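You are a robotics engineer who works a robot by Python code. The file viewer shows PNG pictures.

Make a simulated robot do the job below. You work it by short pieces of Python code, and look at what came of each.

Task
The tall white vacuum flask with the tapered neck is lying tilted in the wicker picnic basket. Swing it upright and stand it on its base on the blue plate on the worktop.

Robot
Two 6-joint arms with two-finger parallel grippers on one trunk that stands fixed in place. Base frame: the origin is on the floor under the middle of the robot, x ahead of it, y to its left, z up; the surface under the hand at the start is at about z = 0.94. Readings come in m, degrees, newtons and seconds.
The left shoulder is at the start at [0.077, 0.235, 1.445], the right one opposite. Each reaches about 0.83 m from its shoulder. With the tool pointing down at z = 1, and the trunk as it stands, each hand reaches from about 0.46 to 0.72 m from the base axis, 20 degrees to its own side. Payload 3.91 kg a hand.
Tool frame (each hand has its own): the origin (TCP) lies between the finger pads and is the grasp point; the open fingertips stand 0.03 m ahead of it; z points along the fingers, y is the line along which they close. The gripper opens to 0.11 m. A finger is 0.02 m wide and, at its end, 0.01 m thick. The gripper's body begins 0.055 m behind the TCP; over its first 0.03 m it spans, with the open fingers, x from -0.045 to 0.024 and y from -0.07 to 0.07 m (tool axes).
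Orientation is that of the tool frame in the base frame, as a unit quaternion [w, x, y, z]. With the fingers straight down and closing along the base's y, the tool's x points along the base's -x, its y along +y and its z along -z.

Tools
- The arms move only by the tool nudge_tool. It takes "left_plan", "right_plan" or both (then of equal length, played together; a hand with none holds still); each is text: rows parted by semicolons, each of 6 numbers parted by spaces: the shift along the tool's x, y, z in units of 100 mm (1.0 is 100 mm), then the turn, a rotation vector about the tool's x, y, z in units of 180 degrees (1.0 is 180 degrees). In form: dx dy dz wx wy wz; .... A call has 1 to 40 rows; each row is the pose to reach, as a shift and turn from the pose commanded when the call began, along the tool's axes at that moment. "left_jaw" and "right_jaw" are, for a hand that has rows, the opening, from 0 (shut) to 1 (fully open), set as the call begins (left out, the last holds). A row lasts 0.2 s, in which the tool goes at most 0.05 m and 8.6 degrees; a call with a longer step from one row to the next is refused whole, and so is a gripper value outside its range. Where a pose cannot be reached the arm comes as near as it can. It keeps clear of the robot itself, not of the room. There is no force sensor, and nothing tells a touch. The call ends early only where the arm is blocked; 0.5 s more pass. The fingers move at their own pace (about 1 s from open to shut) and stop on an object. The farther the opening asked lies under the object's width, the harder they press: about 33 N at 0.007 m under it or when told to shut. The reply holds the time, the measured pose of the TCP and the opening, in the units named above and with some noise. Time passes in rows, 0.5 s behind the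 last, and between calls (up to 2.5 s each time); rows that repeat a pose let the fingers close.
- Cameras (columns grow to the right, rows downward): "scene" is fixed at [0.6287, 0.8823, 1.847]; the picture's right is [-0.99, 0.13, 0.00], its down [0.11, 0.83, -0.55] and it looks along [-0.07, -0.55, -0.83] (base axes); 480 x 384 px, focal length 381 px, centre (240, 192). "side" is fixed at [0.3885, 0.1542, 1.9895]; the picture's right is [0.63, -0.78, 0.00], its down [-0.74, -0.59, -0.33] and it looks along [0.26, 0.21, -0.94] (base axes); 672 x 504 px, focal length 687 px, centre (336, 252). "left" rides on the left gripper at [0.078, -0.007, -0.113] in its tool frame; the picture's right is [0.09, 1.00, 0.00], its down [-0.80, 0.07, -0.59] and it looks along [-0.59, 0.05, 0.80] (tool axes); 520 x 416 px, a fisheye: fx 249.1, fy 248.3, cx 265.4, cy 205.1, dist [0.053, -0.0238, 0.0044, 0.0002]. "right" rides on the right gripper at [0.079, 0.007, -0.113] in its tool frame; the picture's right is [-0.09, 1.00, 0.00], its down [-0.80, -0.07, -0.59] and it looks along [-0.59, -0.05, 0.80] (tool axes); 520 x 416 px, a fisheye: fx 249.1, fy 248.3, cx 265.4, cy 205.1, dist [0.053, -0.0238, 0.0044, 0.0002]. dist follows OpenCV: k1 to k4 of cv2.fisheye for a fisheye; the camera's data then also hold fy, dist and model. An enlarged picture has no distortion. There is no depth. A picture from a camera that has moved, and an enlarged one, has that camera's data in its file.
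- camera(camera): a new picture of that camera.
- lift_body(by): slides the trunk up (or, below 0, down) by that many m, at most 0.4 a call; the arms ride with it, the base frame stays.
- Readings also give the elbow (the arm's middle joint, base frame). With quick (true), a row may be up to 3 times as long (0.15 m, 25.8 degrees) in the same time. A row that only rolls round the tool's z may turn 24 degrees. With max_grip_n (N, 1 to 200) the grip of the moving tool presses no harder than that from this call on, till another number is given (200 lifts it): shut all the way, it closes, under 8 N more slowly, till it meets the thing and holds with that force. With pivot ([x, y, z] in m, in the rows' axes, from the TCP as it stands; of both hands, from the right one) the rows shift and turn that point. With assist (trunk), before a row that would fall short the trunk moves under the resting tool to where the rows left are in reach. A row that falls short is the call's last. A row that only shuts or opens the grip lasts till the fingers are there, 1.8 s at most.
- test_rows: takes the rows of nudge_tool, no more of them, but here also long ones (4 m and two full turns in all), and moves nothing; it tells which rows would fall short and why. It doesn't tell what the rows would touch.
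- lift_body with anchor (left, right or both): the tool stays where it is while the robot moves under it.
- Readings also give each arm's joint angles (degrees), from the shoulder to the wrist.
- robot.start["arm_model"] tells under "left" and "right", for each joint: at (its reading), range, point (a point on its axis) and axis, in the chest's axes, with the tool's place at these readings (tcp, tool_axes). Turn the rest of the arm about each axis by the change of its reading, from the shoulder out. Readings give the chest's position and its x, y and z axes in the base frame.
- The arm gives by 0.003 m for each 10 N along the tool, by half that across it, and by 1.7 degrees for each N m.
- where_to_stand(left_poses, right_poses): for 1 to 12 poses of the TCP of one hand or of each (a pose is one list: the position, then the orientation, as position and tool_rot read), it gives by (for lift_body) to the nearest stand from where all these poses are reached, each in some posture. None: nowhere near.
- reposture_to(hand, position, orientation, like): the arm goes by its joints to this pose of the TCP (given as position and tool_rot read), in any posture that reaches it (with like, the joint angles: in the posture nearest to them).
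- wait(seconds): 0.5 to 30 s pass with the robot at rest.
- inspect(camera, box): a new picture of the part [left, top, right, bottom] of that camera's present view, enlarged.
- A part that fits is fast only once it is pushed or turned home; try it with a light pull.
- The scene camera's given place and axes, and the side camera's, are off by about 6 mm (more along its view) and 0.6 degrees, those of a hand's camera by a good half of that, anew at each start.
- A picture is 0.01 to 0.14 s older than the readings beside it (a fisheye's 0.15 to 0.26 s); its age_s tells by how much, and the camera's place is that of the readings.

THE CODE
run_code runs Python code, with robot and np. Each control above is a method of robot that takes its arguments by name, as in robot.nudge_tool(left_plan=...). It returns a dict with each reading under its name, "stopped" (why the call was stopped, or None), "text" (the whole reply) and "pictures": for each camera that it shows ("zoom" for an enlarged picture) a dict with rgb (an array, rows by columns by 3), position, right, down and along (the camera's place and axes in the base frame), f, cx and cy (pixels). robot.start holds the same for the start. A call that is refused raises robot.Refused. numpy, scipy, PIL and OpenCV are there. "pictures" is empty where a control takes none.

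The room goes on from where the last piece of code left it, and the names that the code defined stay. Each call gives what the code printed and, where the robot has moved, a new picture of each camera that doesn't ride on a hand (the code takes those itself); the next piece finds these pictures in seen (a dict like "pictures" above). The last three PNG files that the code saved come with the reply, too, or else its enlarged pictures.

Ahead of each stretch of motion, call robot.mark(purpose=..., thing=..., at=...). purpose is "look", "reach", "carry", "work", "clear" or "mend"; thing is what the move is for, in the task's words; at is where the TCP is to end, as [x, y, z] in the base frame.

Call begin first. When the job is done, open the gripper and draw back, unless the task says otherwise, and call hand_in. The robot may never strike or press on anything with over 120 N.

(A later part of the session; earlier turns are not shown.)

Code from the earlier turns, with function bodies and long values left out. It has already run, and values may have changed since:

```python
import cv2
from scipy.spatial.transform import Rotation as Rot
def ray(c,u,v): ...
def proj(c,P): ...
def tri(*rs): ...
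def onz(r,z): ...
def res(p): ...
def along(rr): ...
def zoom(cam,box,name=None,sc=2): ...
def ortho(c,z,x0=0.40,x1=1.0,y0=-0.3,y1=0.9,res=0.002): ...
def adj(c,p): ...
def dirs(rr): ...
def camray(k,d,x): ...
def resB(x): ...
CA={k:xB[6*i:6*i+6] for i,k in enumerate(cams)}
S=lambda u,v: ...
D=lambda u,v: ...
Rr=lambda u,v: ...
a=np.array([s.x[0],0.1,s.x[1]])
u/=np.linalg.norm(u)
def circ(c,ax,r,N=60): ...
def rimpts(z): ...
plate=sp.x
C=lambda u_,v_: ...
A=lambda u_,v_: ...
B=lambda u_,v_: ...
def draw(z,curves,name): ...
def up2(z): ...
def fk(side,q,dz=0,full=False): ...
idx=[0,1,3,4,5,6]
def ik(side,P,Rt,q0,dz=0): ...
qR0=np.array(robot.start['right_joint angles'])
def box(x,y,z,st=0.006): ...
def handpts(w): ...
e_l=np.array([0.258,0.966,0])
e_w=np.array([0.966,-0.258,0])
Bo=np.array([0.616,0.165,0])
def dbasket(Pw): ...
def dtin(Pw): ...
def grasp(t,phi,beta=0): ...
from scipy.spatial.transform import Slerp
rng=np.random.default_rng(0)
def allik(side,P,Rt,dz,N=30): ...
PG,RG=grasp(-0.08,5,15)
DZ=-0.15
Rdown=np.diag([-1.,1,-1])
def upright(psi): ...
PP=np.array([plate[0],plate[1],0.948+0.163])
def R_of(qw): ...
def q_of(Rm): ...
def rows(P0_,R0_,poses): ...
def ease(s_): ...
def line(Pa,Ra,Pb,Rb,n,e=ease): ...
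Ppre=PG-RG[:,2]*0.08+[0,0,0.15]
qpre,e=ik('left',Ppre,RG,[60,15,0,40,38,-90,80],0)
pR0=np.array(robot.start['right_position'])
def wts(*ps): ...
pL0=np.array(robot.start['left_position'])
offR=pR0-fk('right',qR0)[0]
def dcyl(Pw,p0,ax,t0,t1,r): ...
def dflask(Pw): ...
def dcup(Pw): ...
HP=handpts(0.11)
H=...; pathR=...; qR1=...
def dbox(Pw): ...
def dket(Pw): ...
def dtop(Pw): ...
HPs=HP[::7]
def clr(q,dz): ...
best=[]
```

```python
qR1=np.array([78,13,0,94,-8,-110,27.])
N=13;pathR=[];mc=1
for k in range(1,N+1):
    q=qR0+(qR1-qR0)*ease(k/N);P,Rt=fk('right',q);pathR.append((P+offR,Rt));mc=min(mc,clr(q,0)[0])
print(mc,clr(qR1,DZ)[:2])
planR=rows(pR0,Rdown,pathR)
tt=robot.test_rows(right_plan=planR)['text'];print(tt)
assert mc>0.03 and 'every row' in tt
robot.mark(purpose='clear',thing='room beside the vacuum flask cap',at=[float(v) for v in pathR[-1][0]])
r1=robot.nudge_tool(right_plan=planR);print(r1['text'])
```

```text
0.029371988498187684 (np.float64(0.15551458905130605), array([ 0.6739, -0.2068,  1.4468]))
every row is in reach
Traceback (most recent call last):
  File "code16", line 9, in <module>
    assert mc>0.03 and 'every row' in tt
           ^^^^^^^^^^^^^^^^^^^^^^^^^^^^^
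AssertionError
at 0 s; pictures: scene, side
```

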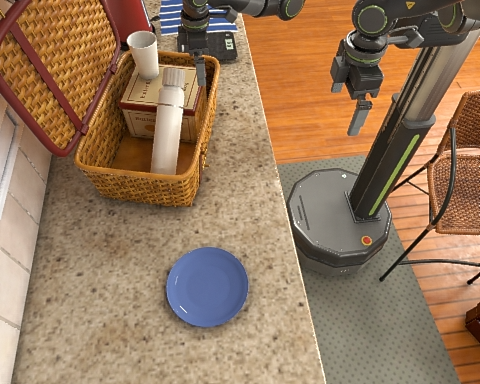

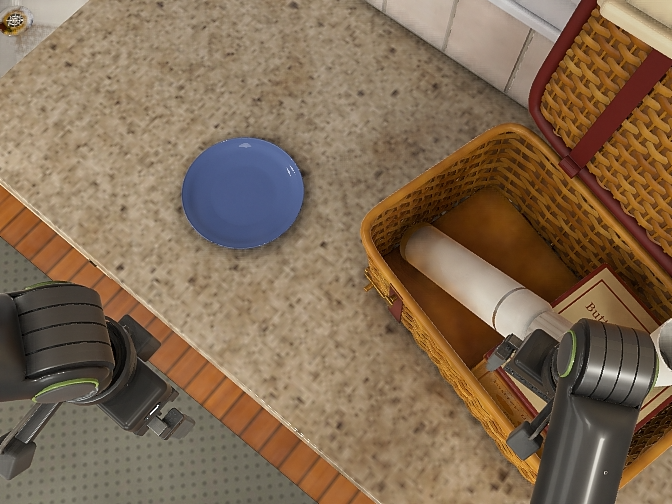

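```python
qR1=np.array([80,8,0,94,-12,-112,27.])
N=13;pathR=[];mc=1
for k in range(1,N+1):
    q=qR0+(qR1-qR0)*ease(k/N);P,Rt=fk('right',q);pathR.append((P+offR,Rt));mc=min(mc,clr(q,0)[0])
print(mc,clr(qR1,DZ)[:2])
planR=rows(pR0,Rdown,pathR)
tt=robot.test_rows(right_plan=planR)['text'];print(tt)
assert mc>0.03 and 'every row' in tt
robot.mark(purpose='clear',thing='room beside the vacuum flask cap',at=[float(v) for v in pathR[-1][0]])
r1=robot.nudge_tool(right_plan=planR);print(r1['text'])
```

```text
0.034859652438017585 (np.float64(0.1391762070031456), array([ 0.664 , -0.1701,  1.4527]))
every row is in reach
Traceback (most recent call last):
  File "code17", line 11, in <module>
    r1=robot.nudge_tool(right_plan=planR);print(r1['text'])
Refused: row 6 steps farther than a row can; nothing moved
at 0 s; pictures: scene, side
```

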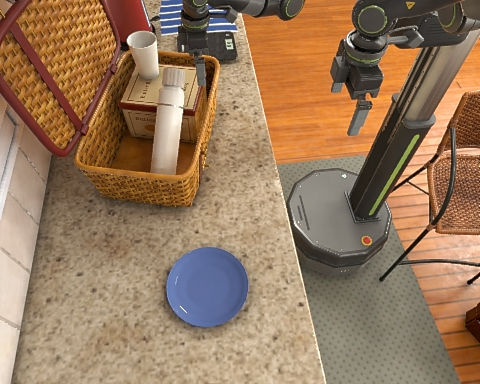

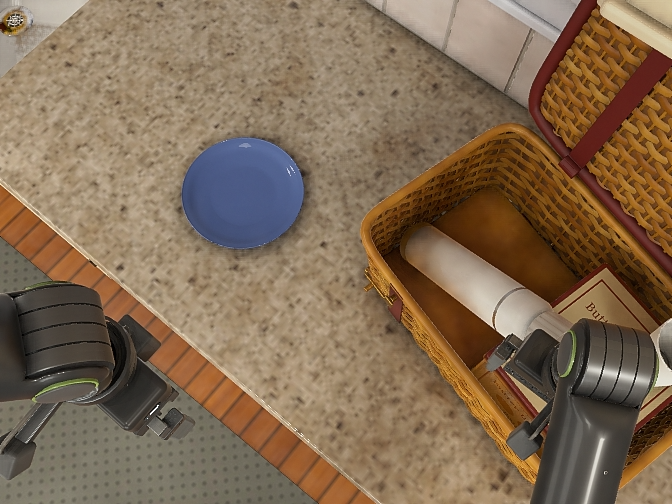

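```python
def steps(P0_,R0_,poses):
    L=[(P0_,R0_)]+list(poses)
    return max(np.linalg.norm(b[0]-a_[0]) for a_,b in zip(L,L[1:])),max(np.degrees(Rot.from_matrix(a_[1].T@b[1]).magnitude()) for a_,b in zip(L,L[1:]))
N=15;pathR=[]
for k in range(1,N+1):
    q=qR0+(qR1-qR0)*ease(k/N);P,Rt=fk('right',q);pathR.append((P+offR,Rt))
print(steps(pR0,Rdown,pathR))
robot.mark(purpose='clear',thing='room beside the vacuum flask cap',at=[float(v) for v in pathR[-1][0]])
r1=robot.nudge_tool(right_plan=rows(pR0,Rdown,pathR));print(r1['text'])
```

```text
(np.float64(0.04692206659779897), np.float64(6.803151508313364))
time_s: 4.0
left_position: [0.3422, 0.3612, 1.3338]
left_tool_rot: [-0.001, 0.0, 1.0, 0.0]
left_gripper_width: 0.1101
left_joint angles: [-10.2, 137.9, 0.0, 132.6, 122.7, -51.4, 32.8]
left_elbow: [0.1331, 0.4712, 1.6973]
right_position: [0.6627, -0.1707, 1.6039]
right_tool_rot: [0.53, 0.175, 0.829, -0.01]
right_gripper_width: 0.1097
right_joint angles: [80.2, 8.0, 0.0, 94.3, -12.0, -112.5, 26.9]
right_elbow: [0.4412, -0.2015, 1.4087]
right joints allow a turn about the tool's z of: [140.0, -200.0]
trunk travel left (down, up): [-0.94, 0.0]
chest position: [0.0046, 0.0007, 1.4456]
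chest axes: [[1.0, 0.0, -0.0037], [0.0, 1.0, -0.0012], [0.0037, 0.0012, 1.0]]
at 4 s; pictures: scene, side
```

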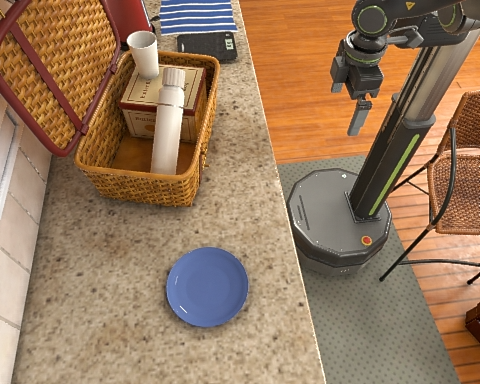

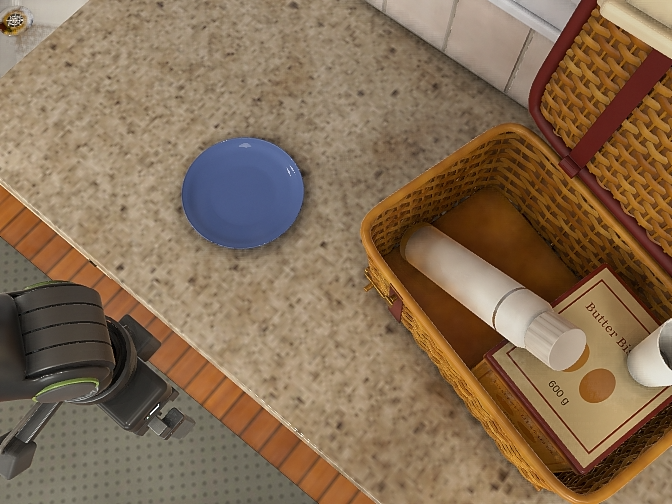

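```python
from scipy.interpolate import PchipInterpolator as PC
TG=-0.07;LB=0.243+TG
PG,RG=grasp(TG,5,15);ul=RG.T@u
Rup=Rot.from_rotvec(np.cross(u,[0,0,1.])/np.linalg.norm(np.cross(u,[0,0,1.]))*np.arccos(u[2]))
z_=Rup.apply(RG[:,2]);psi0=np.degrees(np.arctan2(z_[1],z_[0]));print(psi0)
FL=np.vstack([circ(np.array([0,0,t_]),np.array([0,0,1.]),0.0332,24) for t_ in np.linspace(-LB,0.325-LB,28)])
Mfl=Rot.from_euler('y',15,degrees=True).as_matrix()@np.array([[0,0,1],[0,1,0],[-1,0,0.]]) # flask z -> tool
print(Mfl[:,2],ul)
def Rof(f,yaw): return Rot.from_euler('z',yaw,degrees=True).as_matrix()@Rot.from_rotvec(Rup.as_rotvec()*f).as_matrix()@RG
def check(path,q,dz,w=0.066):
    for P,Rt in path:
        q,e=ik('left',P,Rt,q,dz);H=handpts(w)@Rt.T+P;F=FL@(Rt@Mfl).T+P
        print(P,np.round(q[idx]),round(e,1),'hand-b %.3f fl-b %.3f fl-tin %.3f low %.3f'%(dbasket(H).min(),dbasket(F).min(),dtin(F).min(),F[:,2].min()))
    return q
Ptop=np.array([0.70,0.225,1.33])
def swingpath(PG,N=14):
    out=[]
    for k in range(1,N+1):
        s_=ease(k/N)
        P=PG+(Ptop-PG)*np.array([s_**1.3,s_**1.3,s_])
        out.append((P,Rof(min(1,s_)**1.0,22*s_**1.5)))
    return out
sw=swingpath(PG);print(steps(PG,RG,sw))
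qg,e=ik('left',PG,RG,[72,13,0,28,38,-100,84],DZ);print(qg,e)
q=check(sw,qg,DZ)
PSI=-20
Pab=np.array([plate[0],plate[1],0.948+LB+0.025])
def carrypath(Pa,Ra,Pb,Rb,N=18):
    sl=Slerp([0,1],Rot.from_matrix([Ra,Rb]));out=[]
    c1=Pa+[-0.02,0.20,0.015];c2=Pb+[0,0,0.2]
    for k in range(1,N+1):
        s_=ease(k/N)
        P=(1-s_)**3*Pa+3*(1-s_)**2*s_*c1+3*(1-s_)*s_**2*c2+s_**3*Pb
        out.append((P,sl(min(1,ease(min(1,k/N/0.9)))).as_matrix()))
    return out
ca=carrypath(*sw[-1],Pab,upright(PSI));print(steps(*sw[-1],ca))
q=check(ca,q,DZ)
```

```text
-101.13839558315837
[ 0.9659  0.     -0.2588] [ 0.9659  0.     -0.2588]
(np.float64(0.027357330246681116), np.float64(6.083449250321786))
[  72.0515   12.8916    0.       30.7555   38.4276 -100.9202   85.4944] 1.8626637784783205e-12
[0.7182 0.153  1.0896] [  72.   13.   30.   39. -101.   86.] 0.0 hand-b 0.017 fl-b -0.002 fl-tin 0.004 low 0.955
[0.7178 0.1544 1.0996] [  73.   14.   30.   42. -102.   86.] 0.0 hand-b 0.019 fl-b 0.000 fl-tin 0.011 low 0.961
[0.7171 0.1572 1.1149] [  74.   15.   30.   46. -103.   87.] 0.0 hand-b 0.025 fl-b 0.004 fl-tin 0.026 low 0.970
[0.716  0.1615 1.1344] [  75.   17.   29.   50. -104.   88.] 0.0 hand-b 0.035 fl-b 0.009 fl-tin 0.044 low 0.983
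[0.7146 0.1673 1.1572] [  75.   19.   30.   56. -105.   91.] 0.0 hand-b 0.047 fl-b 0.015 fl-tin 0.063 low 0.999
[0.7128 0.1742 1.1821] [  75.   21.   31.   63. -106.   95.] 0.0 hand-b 0.056 fl-b 0.022 fl-tin 0.080 low 1.017
[0.7108 0.1821 1.208 ] [  75.   24.   33.   69. -106.   99.] 0.0 hand-b 0.075 fl-b 0.029 fl-tin 0.094 low 1.038
[0.7087 0.1904 1.234 ] [  74.   26.   36.   76. -106.  104.] 0.0 hand-b 0.097 fl-b 0.026 fl-tin 0.103 low 1.060
[0.7066 0.1989 1.2589] [  73.   28.   39.   83. -104.  109.] 0.0 hand-b 0.122 fl-b 0.025 fl-tin 0.107 low 1.083
[0.7046 0.207  1.2816] [  72.   30.   42.   88. -102.  113.] 0.0 hand-b 0.143 fl-b 0.025 fl-tin 0.107 low 1.106
[0.7028 0.2141 1.3012] [ 71.  31.  45.  93. -99. 117.] 0.0 hand-b 0.159 fl-b 0.029 fl-tin 0.105 low 1.126
[0.7013 0.2198 1.3165] [ 70.  33.  47.  96. -96. 120.] 0.0 hand-b 0.170 fl-b 0.037 fl-tin 0.107 low 1.142
[0.7003 0.2236 1.3264] [ 69.  34.  49.  98. -95. 122.] 0.0 hand-b 0.178 fl-b 0.045 fl-tin 0.110 low 1.153
[0.7   0.225 1.33 ] [ 69.  34.  50.  99. -94. 122.] 0.0 hand-b 0.181 fl-b 0.047 fl-tin 0.111 low 1.157
(np.float64(0.03586531286986229), np.float64(5.455468892058268))
[0.6995 0.2303 1.3304] [ 69.  34.  50.  99. -94. 123.] 0.0 hand-b 0.181 fl-b 0.047 fl-tin 0.116 low 1.157
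[0.6979 0.2453 1.3315] [ 68.  36.  51. 100. -93. 124.] 0.0 hand-b 0.182 fl-b 0.045 fl-tin 0.128 low 1.158
[0.6955 0.2683 1.333 ] [ 67.  39.  53. 101. -92. 125.] 0.0 hand-b 0.184 fl-b 0.043 fl-tin 0.148 low 1.160
[0.6922 0.2973 1.3346] [ 65.  42.  54. 102. -90. 126.] 0.0 hand-b 0.186 fl-b 0.042 fl-tin 0.174 low 1.162
[0.6882 0.3305 1.3357] [ 63.  46.  56. 103. -88. 127.] 0.0 hand-b 0.190 fl-b 0.043 fl-tin 0.204 low 1.163
[0.6836 0.3657 1.3356] [ 60.  50.  57. 104. -86. 128.] 0.0 hand-b 0.198 fl-b 0.043 fl-tin 0.236 low 1.163
[0.6787 0.4012 1.3333] [ 58.  53.  58. 105. -83. 128.] 0.0 hand-b 0.196 fl-b 0.045 fl-tin 0.269 low 1.160
[0.6738 0.4351 1.3279] [ 55.  57.  58. 106. -79. 129.] 0.0 hand-b 0.194 fl-b 0.060 fl-tin 0.300 low 1.155
[0.669  0.4661 1.3186] [ 51.  60.  60. 107. -75. 129.] 0.0 hand-b 0.193 fl-b 0.082 fl-tin 0.328 low 1.146
[0.6646 0.4928 1.3049] [ 47.  62.  61. 107. -70. 130.] 0.0 hand-b 0.191 fl-b 0.104 fl-tin 0.353 low 1.132
[0.6608 0.5148 1.2866] [ 42.  64.  63. 108. -64. 131.] 0.0 hand-b 0.186 fl-b 0.124 fl-tin 0.373 low 1.114
[0.6578 0.5316 1.2643] [ 37.  65.  65. 108. -59. 131.] 0.0 hand-b 0.180 fl-b 0.141 fl-tin 0.389 low 1.091
[0.6556 0.5434 1.239 ] [ 33.  65.  67. 108. -53. 131.] 0.0 hand-b 0.172 fl-b 0.153 fl-tin 0.401 low 1.066
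[0.6541 0.5509 1.2125] [ 29.  64.  68. 108. -49. 131.] 0.0 hand-b 0.164 fl-b 0.160 fl-tin 0.409 low 1.039
[0.6533 0.555  1.1872] [ 27.  63.  68. 107. -45. 130.] 0.0 hand-b 0.157 fl-b 0.164 fl-tin 0.413 low 1.014
[0.653  0.5566 1.1659] [ 25.  62.  68. 108. -44. 128.] 0.0 hand-b 0.153 fl-b 0.166 fl-tin 0.414 low 0.993
[0.6529 0.5571 1.1513] [ 25.  61.  67. 108. -43. 126.] 0.0 hand-b 0.150 fl-b 0.167 fl-tin 0.415 low 0.978
[0.6529 0.5571 1.146 ] [ 24.  60.  66. 109. -43. 125.] 0.0 hand-b 0.150 fl-b 0.167 fl-tin 0.415 low 0.973
at 4 s; pictures: none, as the robot has not moved
```

```python
Ppre=PG-RG[:,2]*0.08+[0,0,0.15]
qpre,e=ik('left',Ppre,RG,qpre,0);print(Ppre,qpre,e)
robot.mark(purpose='reach',thing='white vacuum flask',at=[float(v) for v in PG])
r2=robot.reposture_to(hand='left',position=[float(v) for v in Ppre],orientation=q_of(RG),like=[float(v) for v in qpre]);print(r2['text'])
cl=robot.camera(camera='left')['pictures']['left']
def up(z,sc=2):
    z=dict(z);z['rgb']=cv2.resize(z['rgb'],None,fx=sc,fy=sc,interpolation=cv2.INTER_CUBIC)
    for k in('f','cx','cy','fy'):
        if k in z: z[k]=z[k]*sc
    return z
cur=[(circ(a+u*-0.243,u,0.0332),(255,0,0)),(circ(a+u*-0.013,u,0.0332),(0,200,0)),(circ(a+u*0.082,u,0.028),(0,0,255)),(circ(PG,u,0.0332),(255,0,255))]
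draw(up(cl),cur,'z1.png')
```

```text
[0.7206 0.1849 1.3093] [  78.1388   17.5125    0.       29.6134   40.6784 -107.3049   85.5338] 1.5876291271613182e-12
time_s: 8.8
left_position: [0.7244, 0.1848, 1.3078]
left_tool_rot: [-0.14, -0.602, 0.771, -0.154]
left_gripper_width: 0.1101
left_joint angles: [77.5, 17.7, 0.0, 31.7, 41.3, -108.3, 86.2]
left_elbow: [0.4413, 0.2678, 1.4091]
right_position: [0.6641, -0.1714, 1.604]
right_tool_rot: [0.53, 0.176, 0.829, -0.011]
right_gripper_width: 0.1097
right_joint angles: [80.4, 8.0, 0.0, 94.7, -12.2, -113.1, 26.7]
right_elbow: [0.4412, -0.2015, 1.4087]
trunk travel left (down, up): [-0.94, 0.0]
chest position: [0.0082, -0.0, 1.4439]
chest axes: [[1.0, 0.0, -0.0055], [0.0, 1.0, -0.0005], [0.0055, 0.0005, 1.0]]
at 9 s; pictures: scene, side, z1.png
```

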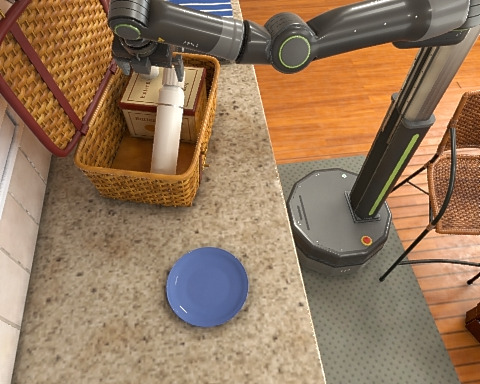

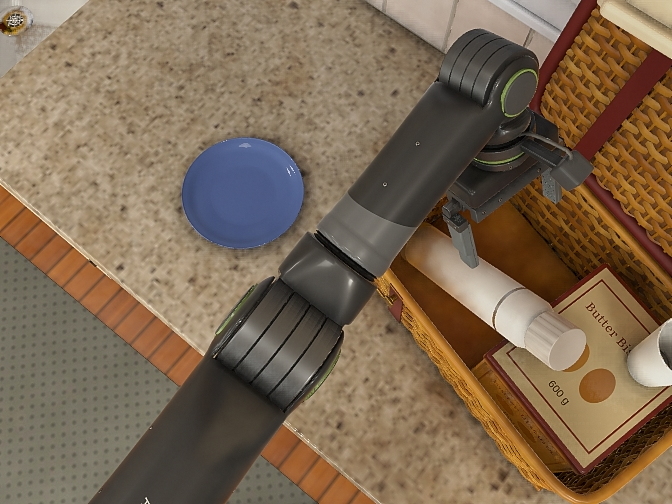

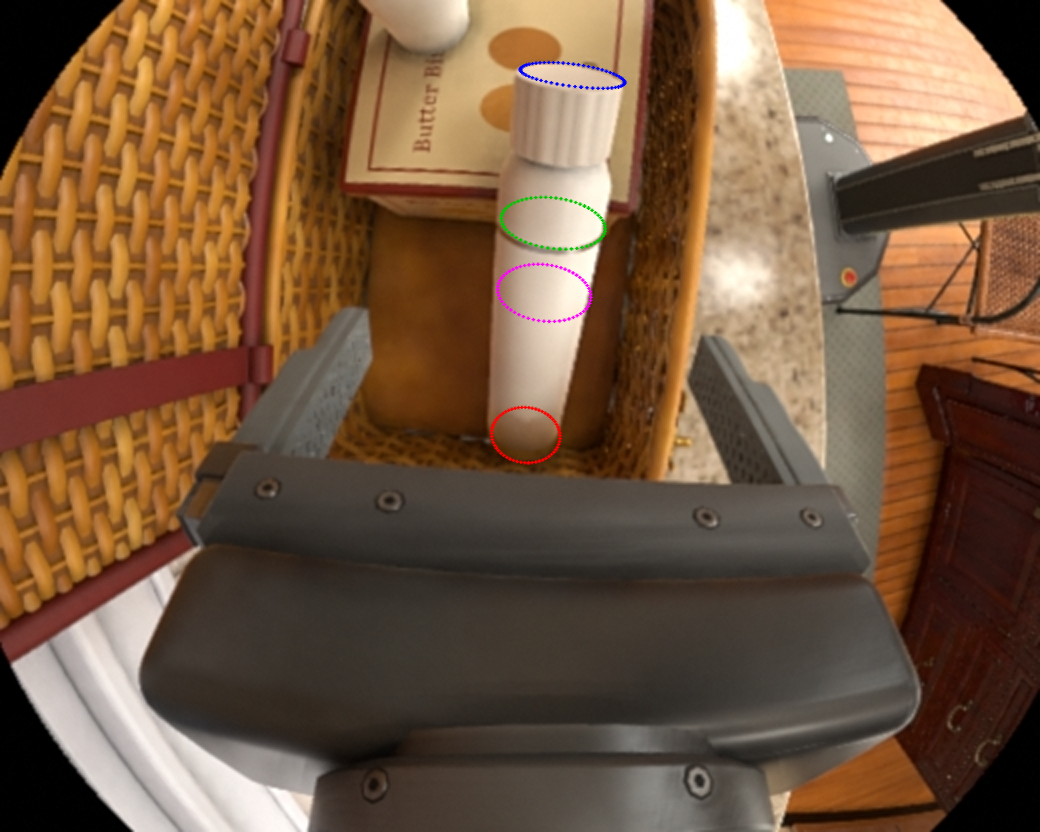

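```python
r3=robot.lift_body(by=-0.15);print(r3['text'])
c3=robot.camera(camera='left');cl=c3['pictures']['left']
draw(up(cl),cur,'z1.png')
Pn=np.array(c3['left_position']);Rn=R_of(c3['left_tool_rot']);print(Pn,Rn.T@(PG-Pn),np.degrees(Rot.from_matrix(Rn.T@RG).as_rotvec()))
```

```text
time_s: 11.1
left_position: [0.7245, 0.186, 1.1582]
left_tool_rot: [-0.14, -0.602, 0.771, -0.154]
left_gripper_width: 0.1101
left_joint angles: [77.6, 17.8, 0.0, 31.6, 41.3, -108.3, 86.1]
left_elbow: [0.4427, 0.2681, 1.2554]
right_position: [0.6624, -0.1726, 1.4543]
right_tool_rot: [0.53, 0.176, 0.829, -0.01]
right_gripper_width: 0.1097
right_joint angles: [80.4, 8.0, 0.0, 94.7, -12.2, -113.1, 26.8]
right_elbow: [0.4411, -0.202, 1.2621]
trunk travel left (down, up): [-0.79, 0.15]
chest position: [0.0076, -0.0, 1.2949]
chest axes: [[1.0, 0.0, -0.0052], [0.0, 1.0, -0.0003], [0.0052, 0.0003, 1.0]]
Traceback (most recent call last):
  File "code21", line 5, in <module>
    Pn=np.array(c3['left_position']);Rn=R_of(c3['left_tool_rot']);print(Pn,Rn.T@(PG-Pn),np.degrees(Rot.from_matrix(Rn.T@RG).as_rotvec()))
                ~~^^^^^^^^^^^^^^^^^
KeyError: 'left_position'
at 11 s; pictures: scene, side, z1.png
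```

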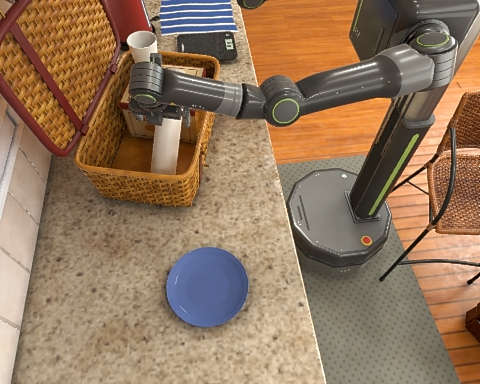

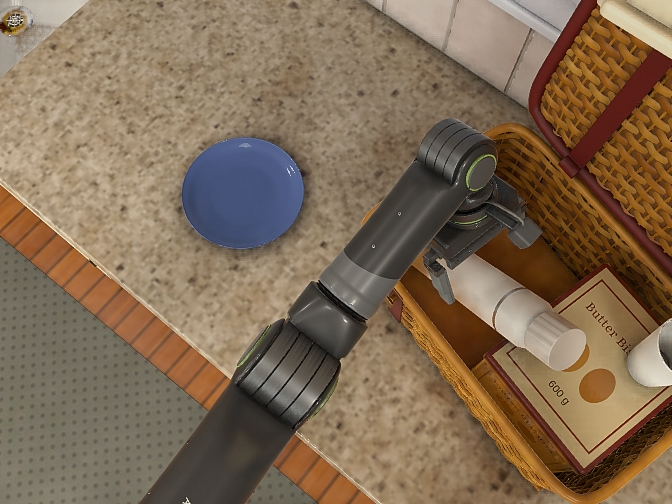

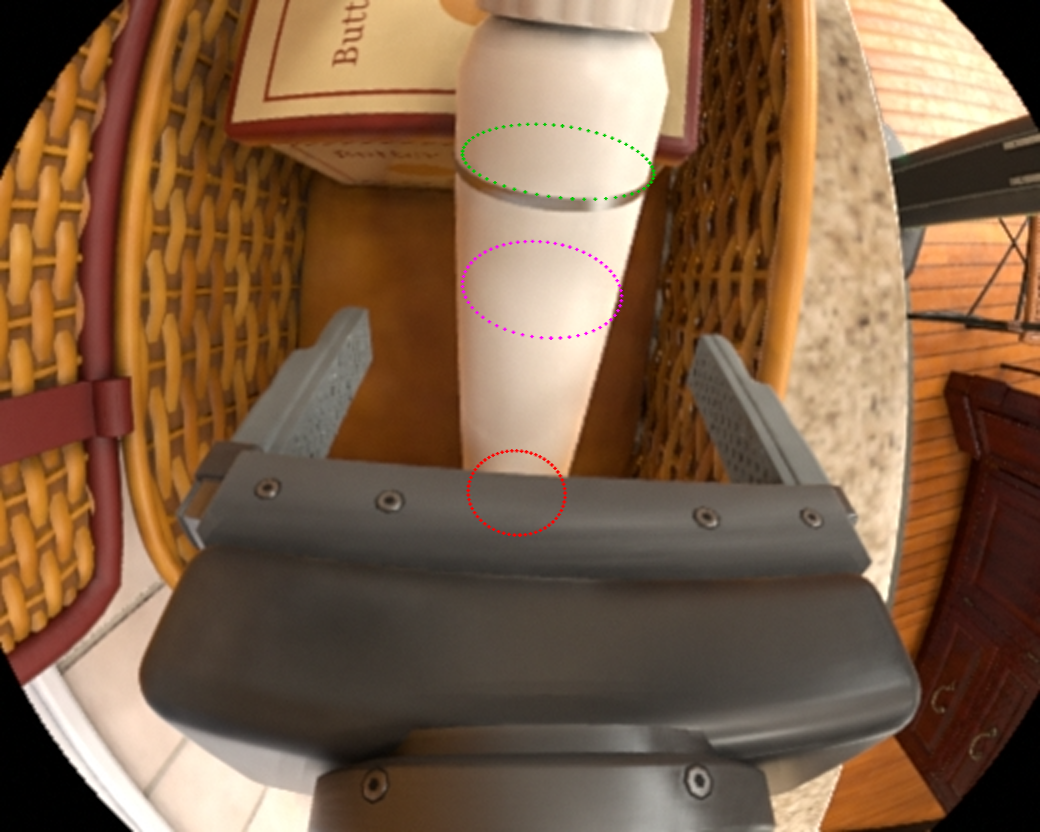

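```python
Pn=np.array(r3['left_position']);Rn=R_of(r3['left_tool_rot'])
PGc=PG-RG[:,1]*0.001
print(Rn.T@(PGc-Pn),np.degrees(Rot.from_matrix(Rn.T@RG).as_rotvec()))
pa=line(Pn,Rn,PGc,RG,5);pl=rows(Pn,Rn,pa)
tt=robot.test_rows(left_plan=pl)['text'];print(tt)
assert 'every row' in tt
robot.mark(purpose='reach',thing='white vacuum flask',at=[float(v) for v in PGc])
r4=robot.nudge_tool(left_plan=pl,left_jaw=0.85);print(r4['text'])
cl=robot.camera(camera='left')['pictures']['left'];draw(up(cl),cur,'z1.png')
Pn=np.array(r4['left_position']);Rn=R_of(r4['left_tool_rot']);print(Rn.T@(PGc-Pn),np.degrees(Rot.from_matrix(Rn.T@RG).as_rotvec()))
```

```text
[0.002  0.0024 0.0796] [ 0.0402 -0.2601 -0.1718]
every row is in reach
time_s: 12.6
left_position: [0.7175, 0.1539, 1.0867]
left_tool_rot: [-0.138, -0.606, 0.768, -0.152]
left_gripper_width: 0.094
left_joint angles: [70.1, 13.0, 0.0, 35.9, 38.6, -103.2, 87.6]
left_elbow: [0.4335, 0.2505, 1.2056]
right_position: [0.6634, -0.1719, 1.4536]
right_tool_rot: [0.53, 0.176, 0.829, -0.01]
right_gripper_width: 0.1097
right_joint angles: [80.3, 8.0, 0.0, 94.7, -12.2, -113.0, 26.8]
right_elbow: [0.4436, -0.2031, 1.2605]
left joints allow a turn about the tool's z of: [250.0, -80.0]
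trunk travel left (down, up): [-0.79, 0.15]
chest position: [0.0078, 0.0001, 1.2949]
chest axes: [[1.0, 0.0, -0.0054], [0.0, 1.0, -0.0004], [0.0054, 0.0004, 1.0]]
[ 0.0006 -0.002   0.001 ] [-0.0375  0.0773  0.3855]
at 13 s; pictures: scene, side, z1.png
```

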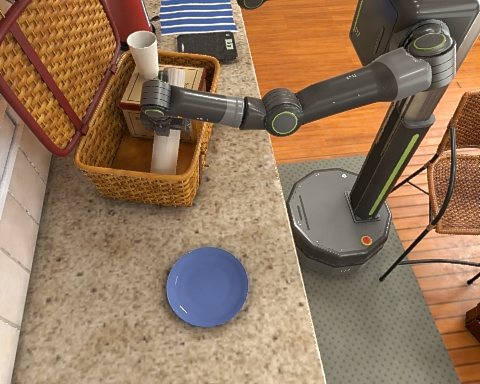

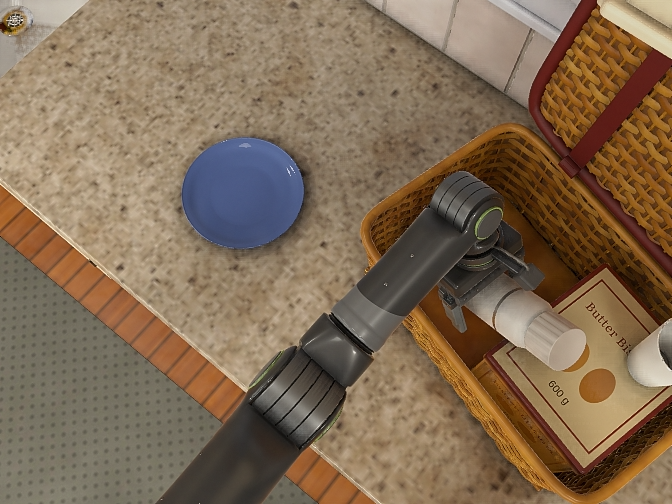

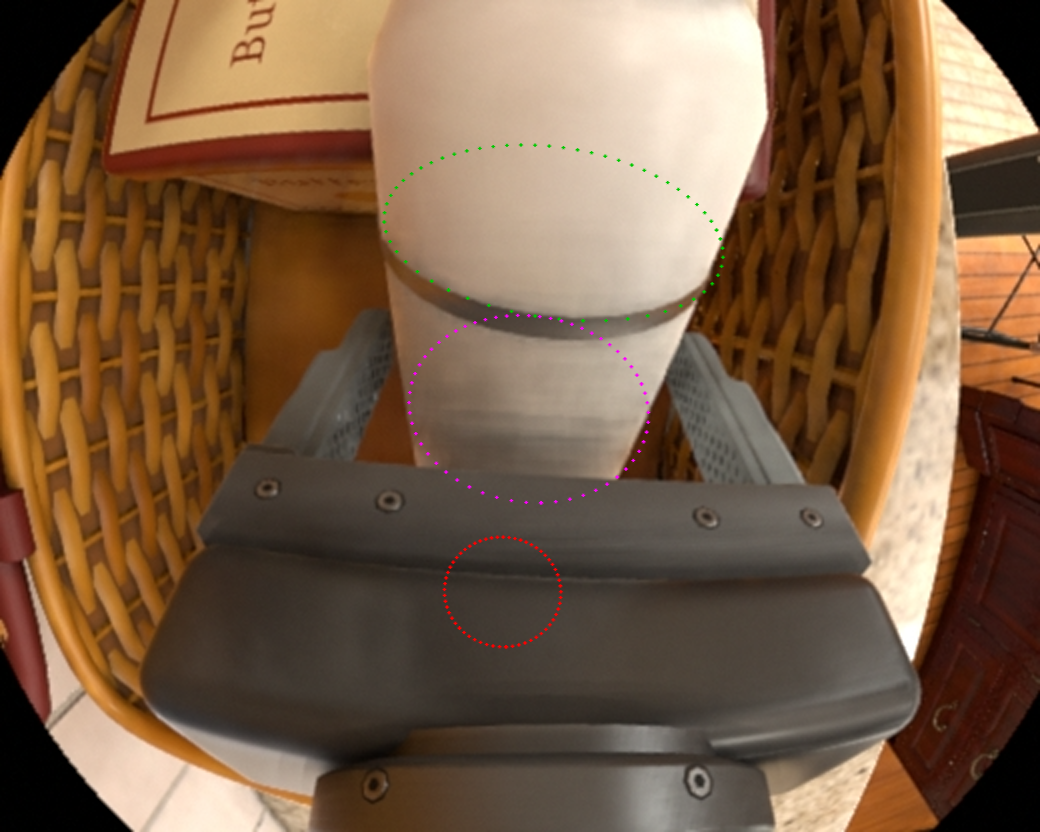

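```python
r5=robot.nudge_tool(left_plan='0 0 0 0 0 0',left_jaw=0.0);print(r5['text'])
cg=robot.camera(camera='left')['pictures']['left'];draw(up(cg),cur,'z1.png')
Pn=np.array(r5['left_position']);Rn=R_of(r5['left_tool_rot'])
Ptop=np.array([0.705,0.22,1.33])
def swingpath(Pa,N=14):
    out=[]
    for k in range(1,N+1):
        s_=ease(k/N)
        P=Pa+(Ptop-Pa)*np.array([s_**1.5,s_**1.5,s_])
        out.append((P,Rof(min(1,s_),22*s_**1.5)@RG.T@Rn))
    return out
sw=swingpath(Pn);print(steps(Pn,Rn,sw));check(sw,np.array(r5['left_joint angles']),DZ)
print(robot.test_rows(left_plan=rows(Pn,Rn,sw+carrypath(*sw[-1],Pab,upright(PSI))))['text'])
```

```text
time_s: 13.8
left_position: [0.717, 0.1528, 1.087]
left_tool_rot: [-0.137, -0.604, 0.77, -0.153]
left_gripper_width: 0.0676
left_joint angles: [69.9, 13.0, 0.0, 36.5, 38.7, -103.3, 87.6]
left_elbow: [0.4299, 0.248, 1.2053]
right_position: [0.6634, -0.172, 1.4535]
right_tool_rot: [0.53, 0.176, 0.829, -0.01]
right_gripper_width: 0.1097
right_joint angles: [80.3, 8.0, 0.0, 94.7, -12.2, -113.0, 26.8]
right_elbow: [0.4436, -0.2031, 1.2605]
left joints allow a turn about the tool's z of: [250.0, -80.0]
trunk travel left (down, up): [-0.79, 0.15]
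chest position: [0.0078, -0.0, 1.2949]
chest axes: [[1.0, 0.0, -0.0054], [0.0, 1.0, -0.0003], [0.0054, 0.0003, 1.0]]
(np.float64(0.027097921527526794), np.float64(6.083449250321786))
[0.717  0.1529 1.0905] [  72.   13.   32.   39. -102.   86.] 0.0 hand-b 0.016 fl-b -0.002 fl-tin 0.005 low 0.956
[0.7168 0.1537 1.1005] [  73.   14.   31.   42. -102.   87.] 0.0 hand-b 0.019 fl-b 0.001 fl-tin 0.011 low 0.962
[0.7165 0.1555 1.1157] [  73.   15.   31.   46. -103.   87.] 0.0 hand-b 0.025 fl-b 0.006 fl-tin 0.026 low 0.971
[0.7159 0.1587 1.1352] [  74.   17.   30.   50. -104.   89.] 0.0 hand-b 0.036 fl-b 0.011 fl-tin 0.043 low 0.984
[0.7151 0.1634 1.1578] [  75.   19.   30.   56. -105.   91.] 0.0 hand-b 0.048 fl-b 0.018 fl-tin 0.061 low 0.999
[0.714  0.1694 1.1826] [  76.   21.   31.   62. -106.   95.] 0.0 hand-b 0.058 fl-b 0.026 fl-tin 0.077 low 1.018
[0.7128 0.1766 1.2085] [  75.   23.   32.   69. -106.   99.] 0.0 hand-b 0.077 fl-b 0.032 fl-tin 0.090 low 1.038
[0.7113 0.1845 1.2344] [  75.   25.   35.   76. -105.  104.] 0.0 hand-b 0.100 fl-b 0.030 fl-tin 0.099 low 1.061
[0.7098 0.1929 1.2592] [  74.   27.   38.   82. -104.  109.] 0.0 hand-b 0.123 fl-b 0.030 fl-tin 0.103 low 1.084
[0.7084 0.201  1.2818] [  73.   29.   41.   88. -101.  113.] 0.0 hand-b 0.144 fl-b 0.030 fl-tin 0.103 low 1.106
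[0.7071 0.2085 1.3013] [ 72.  31.  44.  92. -99. 117.] 0.0 hand-b 0.159 fl-b 0.034 fl-tin 0.101 low 1.126
[0.706  0.2145 1.3165] [ 71.  32.  46.  95. -96. 120.] 0.0 hand-b 0.170 fl-b 0.042 fl-tin 0.104 low 1.142
[0.7053 0.2185 1.3265] [ 70.  33.  48.  97. -94. 121.] 0.0 hand-b 0.178 fl-b 0.048 fl-tin 0.107 low 1.153
[0.705 0.22  1.33 ] [ 70.  33.  48.  98. -94. 122.] 0.0 hand-b 0.181 fl-b 0.051 fl-tin 0.108 low 1.157
every row is in reach
at 14 s; pictures: scene, side, z1.png
```

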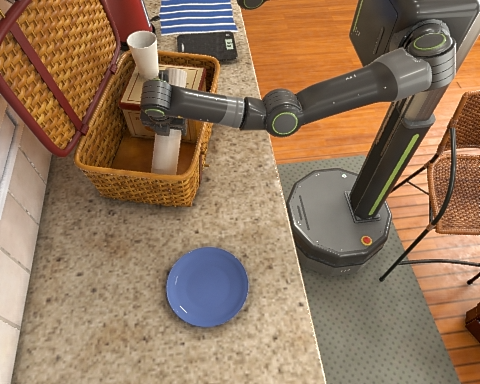

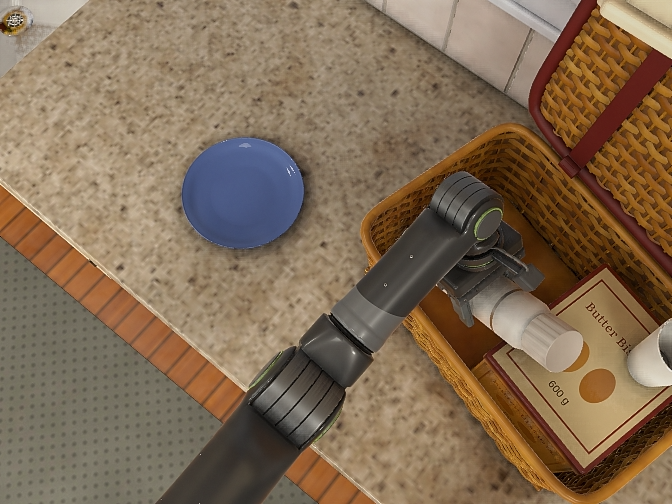

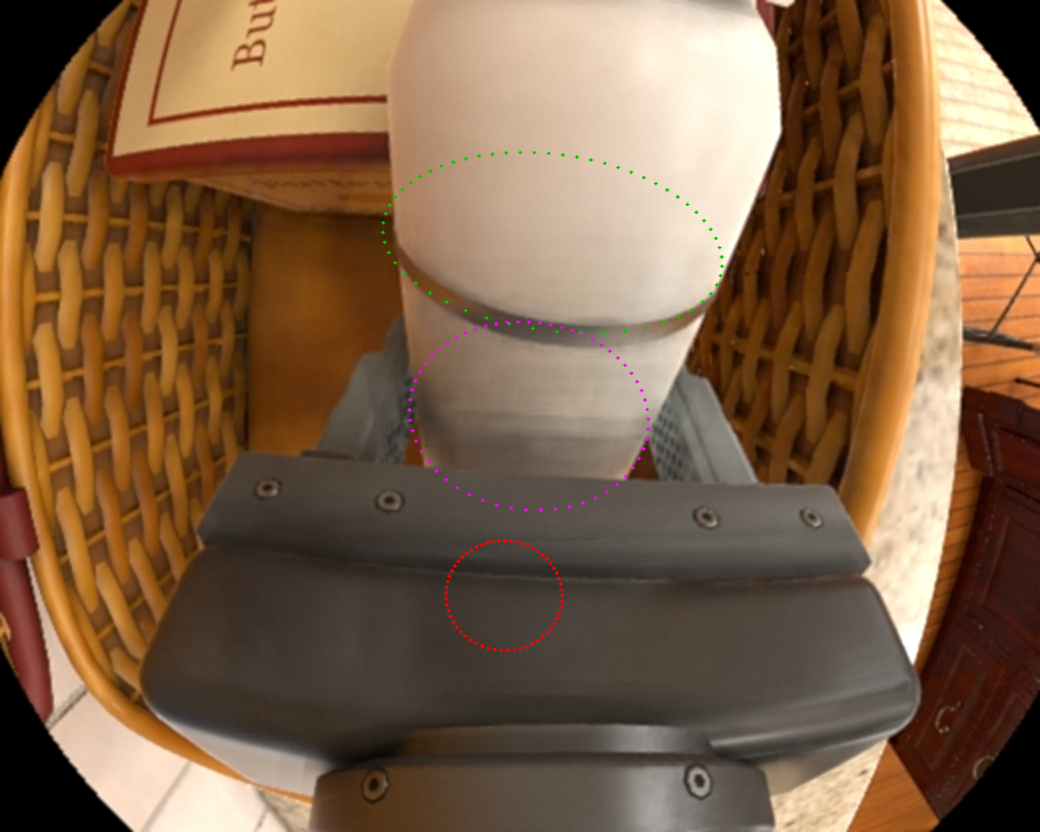

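```python
robot.mark(purpose='carry',thing='white vacuum flask',at=[float(plate[0]),float(plate[1]),0.948+LB])
r6=robot.nudge_tool(left_plan=rows(Pn,Rn,sw));print(r6['text'])
c6=robot.camera(camera='left')['pictures']['left']
def flcur(P,Rt,lb=LB):
    ax=Rt@ul
    return [(circ(P-ax*lb,ax,0.0335),(255,0,0)),(circ(P+ax*(0.055),ax,0.0335),(0,200,0)),(circ(P+ax*(0.152),ax,0.028),(0,0,255))]
Pn=np.array(r6['left_position']);Rn=R_of(r6['left_tool_rot']);print(Rn@ul)
draw(up(c6),flcur(Pn,Rn),'z1.png')
zz=adj(zoom('scene',[90,0,270,170]),CA['scene']);draw(zz,flcur(Pn,Rn),'z2.png')
```

```text
time_s: 17.7
left_position: [0.7031, 0.2177, 1.3301]
left_tool_rot: [0.386, 0.613, -0.505, 0.469]
left_gripper_width: 0.0674
left_joint angles: [68.8, 33.5, 0.0, 52.3, 98.7, -93.2, 124.3]
left_elbow: [0.4085, 0.3714, 1.238]
right_position: [0.6621, -0.1702, 1.4528]
right_tool_rot: [0.53, 0.176, 0.83, -0.011]
right_gripper_width: 0.1097
right_joint angles: [80.3, 8.0, 0.0, 94.7, -12.2, -113.0, 26.8]
right_elbow: [0.4418, -0.2046, 1.2613]
left joints allow a turn about the tool's z of: [290.0, -50.0]
trunk travel left (down, up): [-0.79, 0.15]
chest position: [0.0083, 0.002, 1.2946]
chest axes: [[1.0, 0.0, -0.0057], [0.0, 1.0, -0.0011], [0.0057, 0.0011, 1.0]]
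[ 0.0002 -0.0032  1.    ]
at 18 s; pictures: scene, side, z1.png, z2.png
```

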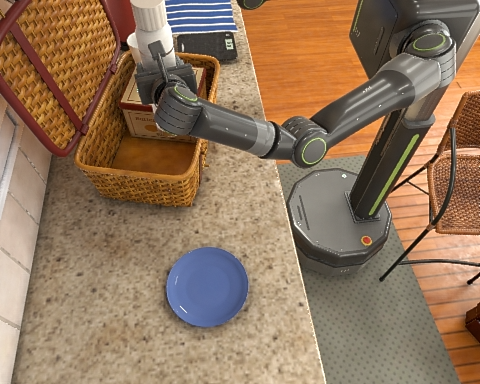

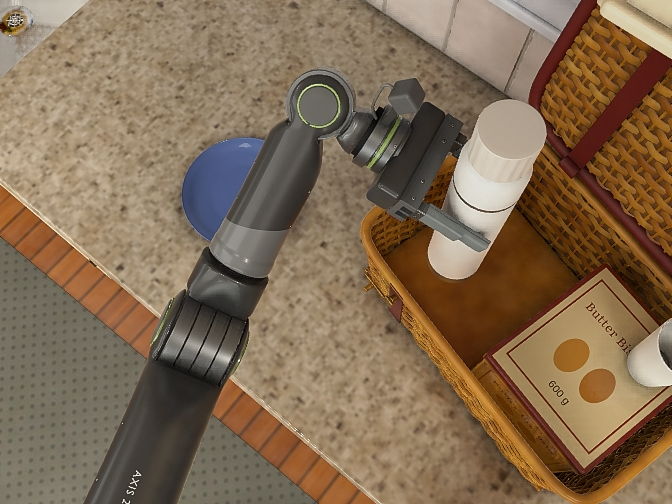

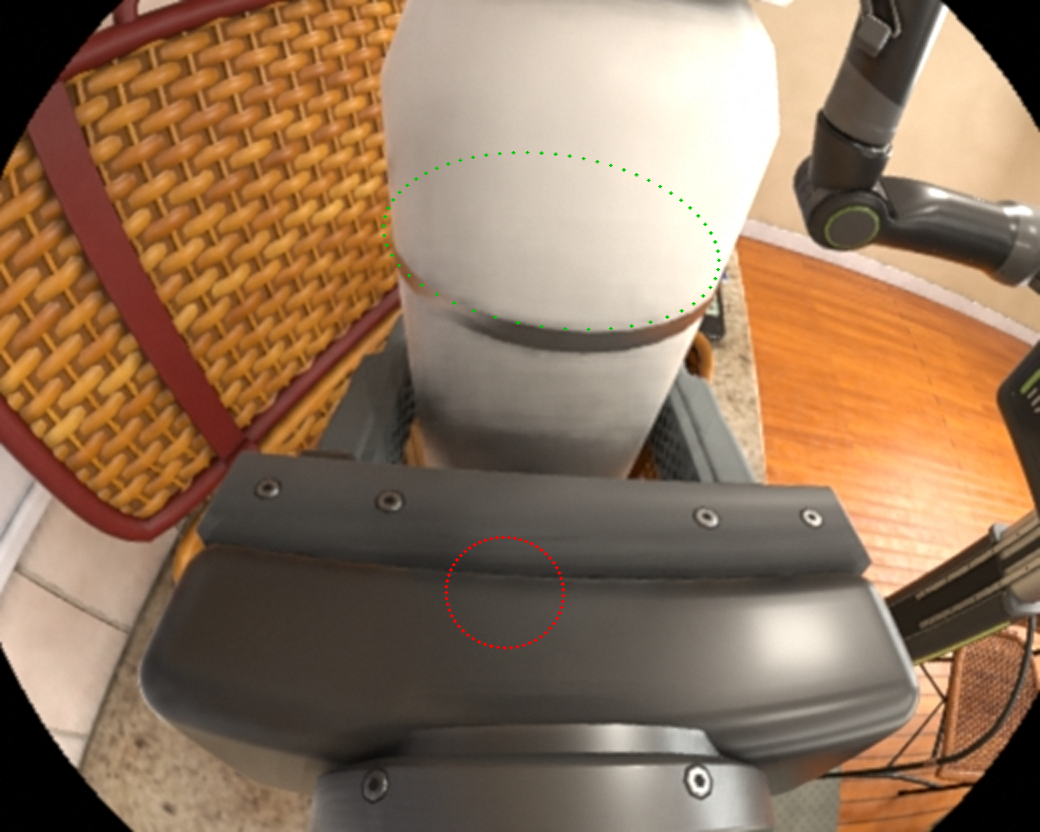

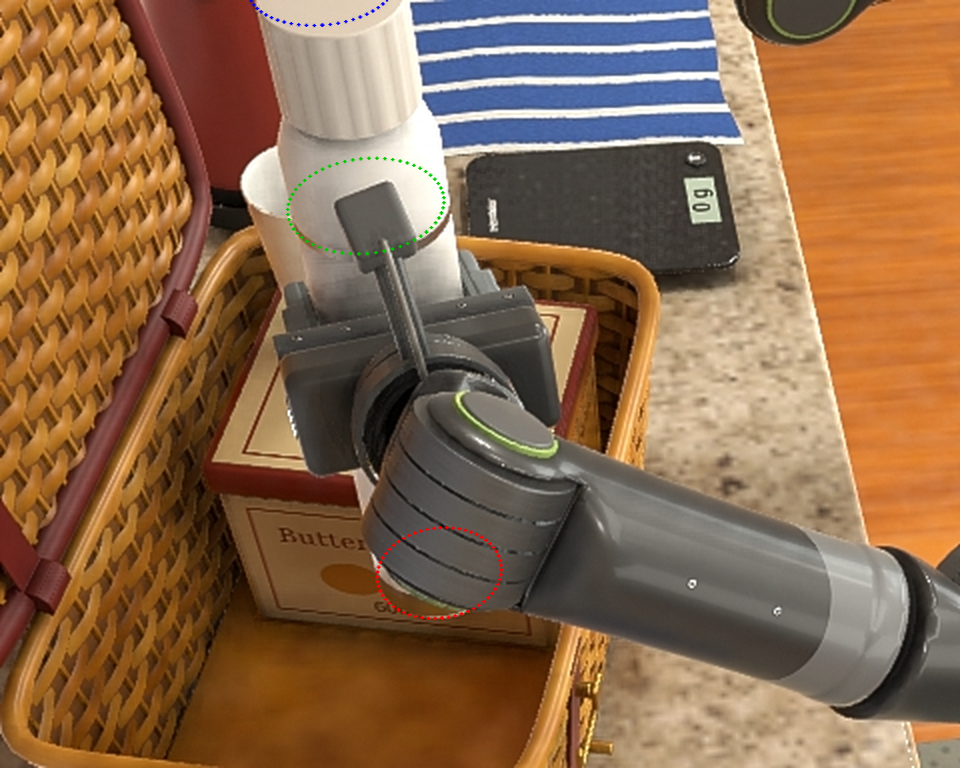

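```python
zz2=adj(zoom('side',[400,85,580,295]),CA['side']);draw(zz2,flcur(Pn,Rn),'z1.png')
```

```text
at 18 s; pictures: z1.png
```

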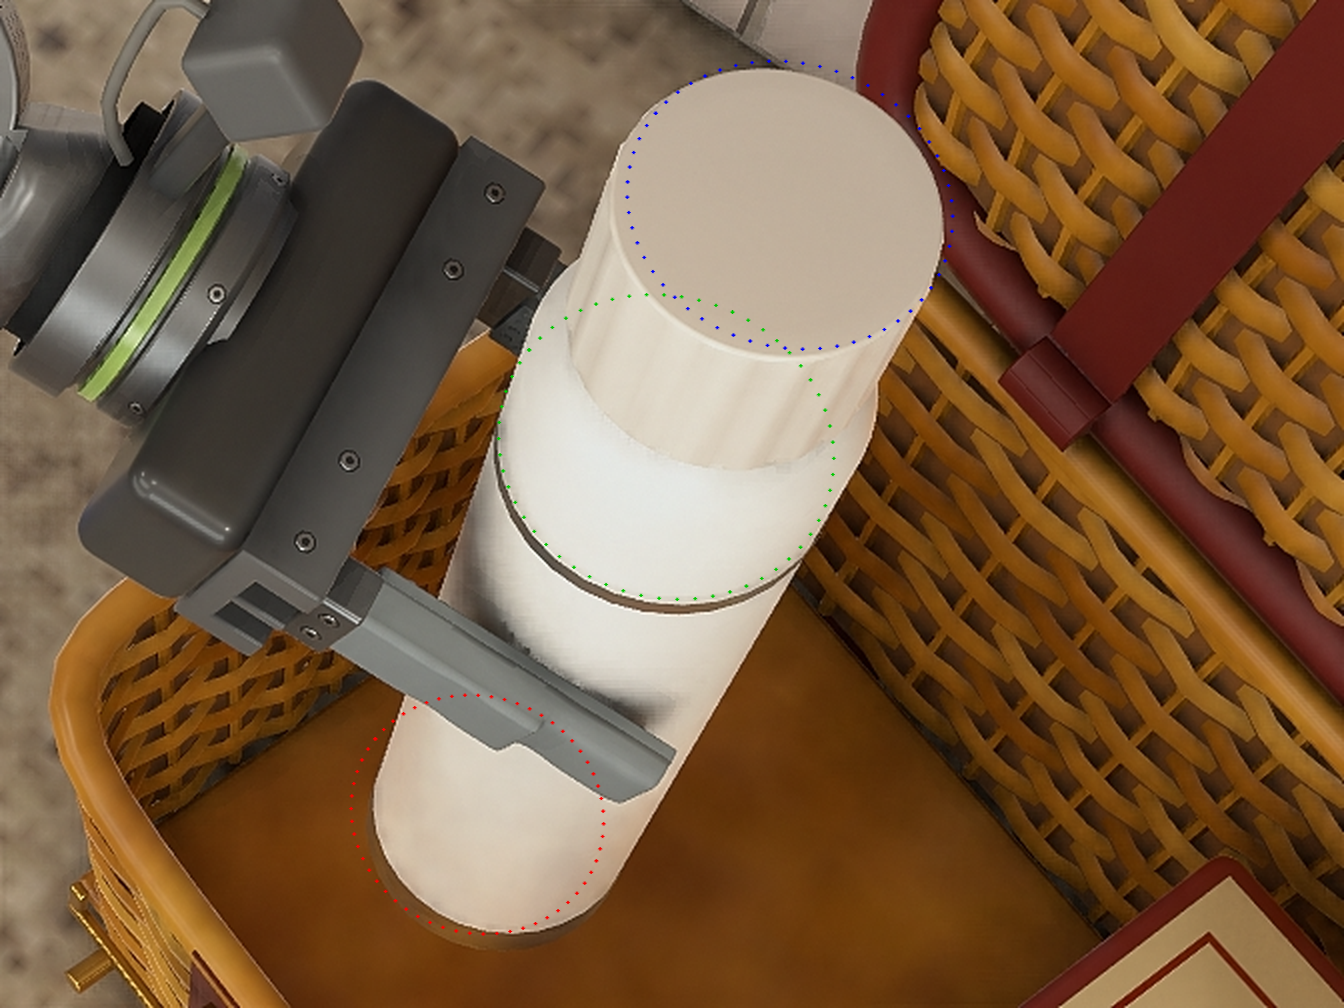

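```python
Pab=np.array([plate[0],plate[1],0.948+LB+0.028])
ca=carrypath(Pn,Rn,Pab,upright(PSI),N=17);print(steps(Pn,Rn,ca))
pl=rows(Pn,Rn,ca);tt=robot.test_rows(left_plan=pl)['text'];print(tt);assert 'every row' in tt
r7=robot.nudge_tool(left_plan=pl);print(r7['text'])
Pn=np.array(r7['left_position']);Rn=R_of(r7['left_tool_rot']);print(Rn@ul)
c7=robot.camera(camera='left')['pictures']['left'];draw(up(c7),flcur(Pn,Rn),'z3.png')
za=adj(zoom('scene',[120,150,300,335]),CA['scene']);draw(za,flcur(Pn,Rn),'z1.png')
zb=adj(zoom('side',[150,20,340,260]),CA['side']);draw(zb,flcur(Pn,Rn),'z2.png')
```

```text
(np.float64(0.038586961183690115), np.float64(5.7684607877717005))
every row is in reach
time_s: 22.0
left_position: [0.6537, 0.5597, 1.1498]
left_tool_rot: [0.105, 0.782, -0.139, 0.598]
left_gripper_width: 0.0674
left_joint angles: [23.6, 61.4, 0.0, 68.1, 108.6, -42.6, 126.7]
left_elbow: [0.1995, 0.5336, 1.1567]
right_position: [0.6622, -0.1698, 1.4528]
right_tool_rot: [0.529, 0.176, 0.83, -0.011]
right_gripper_width: 0.1097
right_joint angles: [80.2, 8.2, 0.0, 94.6, -11.9, -112.8, 26.9]
right_elbow: [0.4392, -0.2015, 1.2627]
left joints allow a turn about the tool's z of: [290.0, -40.0]
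trunk travel left (down, up): [-0.79, 0.15]
chest position: [0.0073, 0.0038, 1.2949]
chest axes: [[1.0, 0.0, -0.0048], [0.0, 1.0, -0.0025], [0.0048, 0.0025, 1.0]]
[ 0.0027 -0.0032  1.    ]
at 22 s; pictures: scene, side, z3.png, z1.png, z2.png
```

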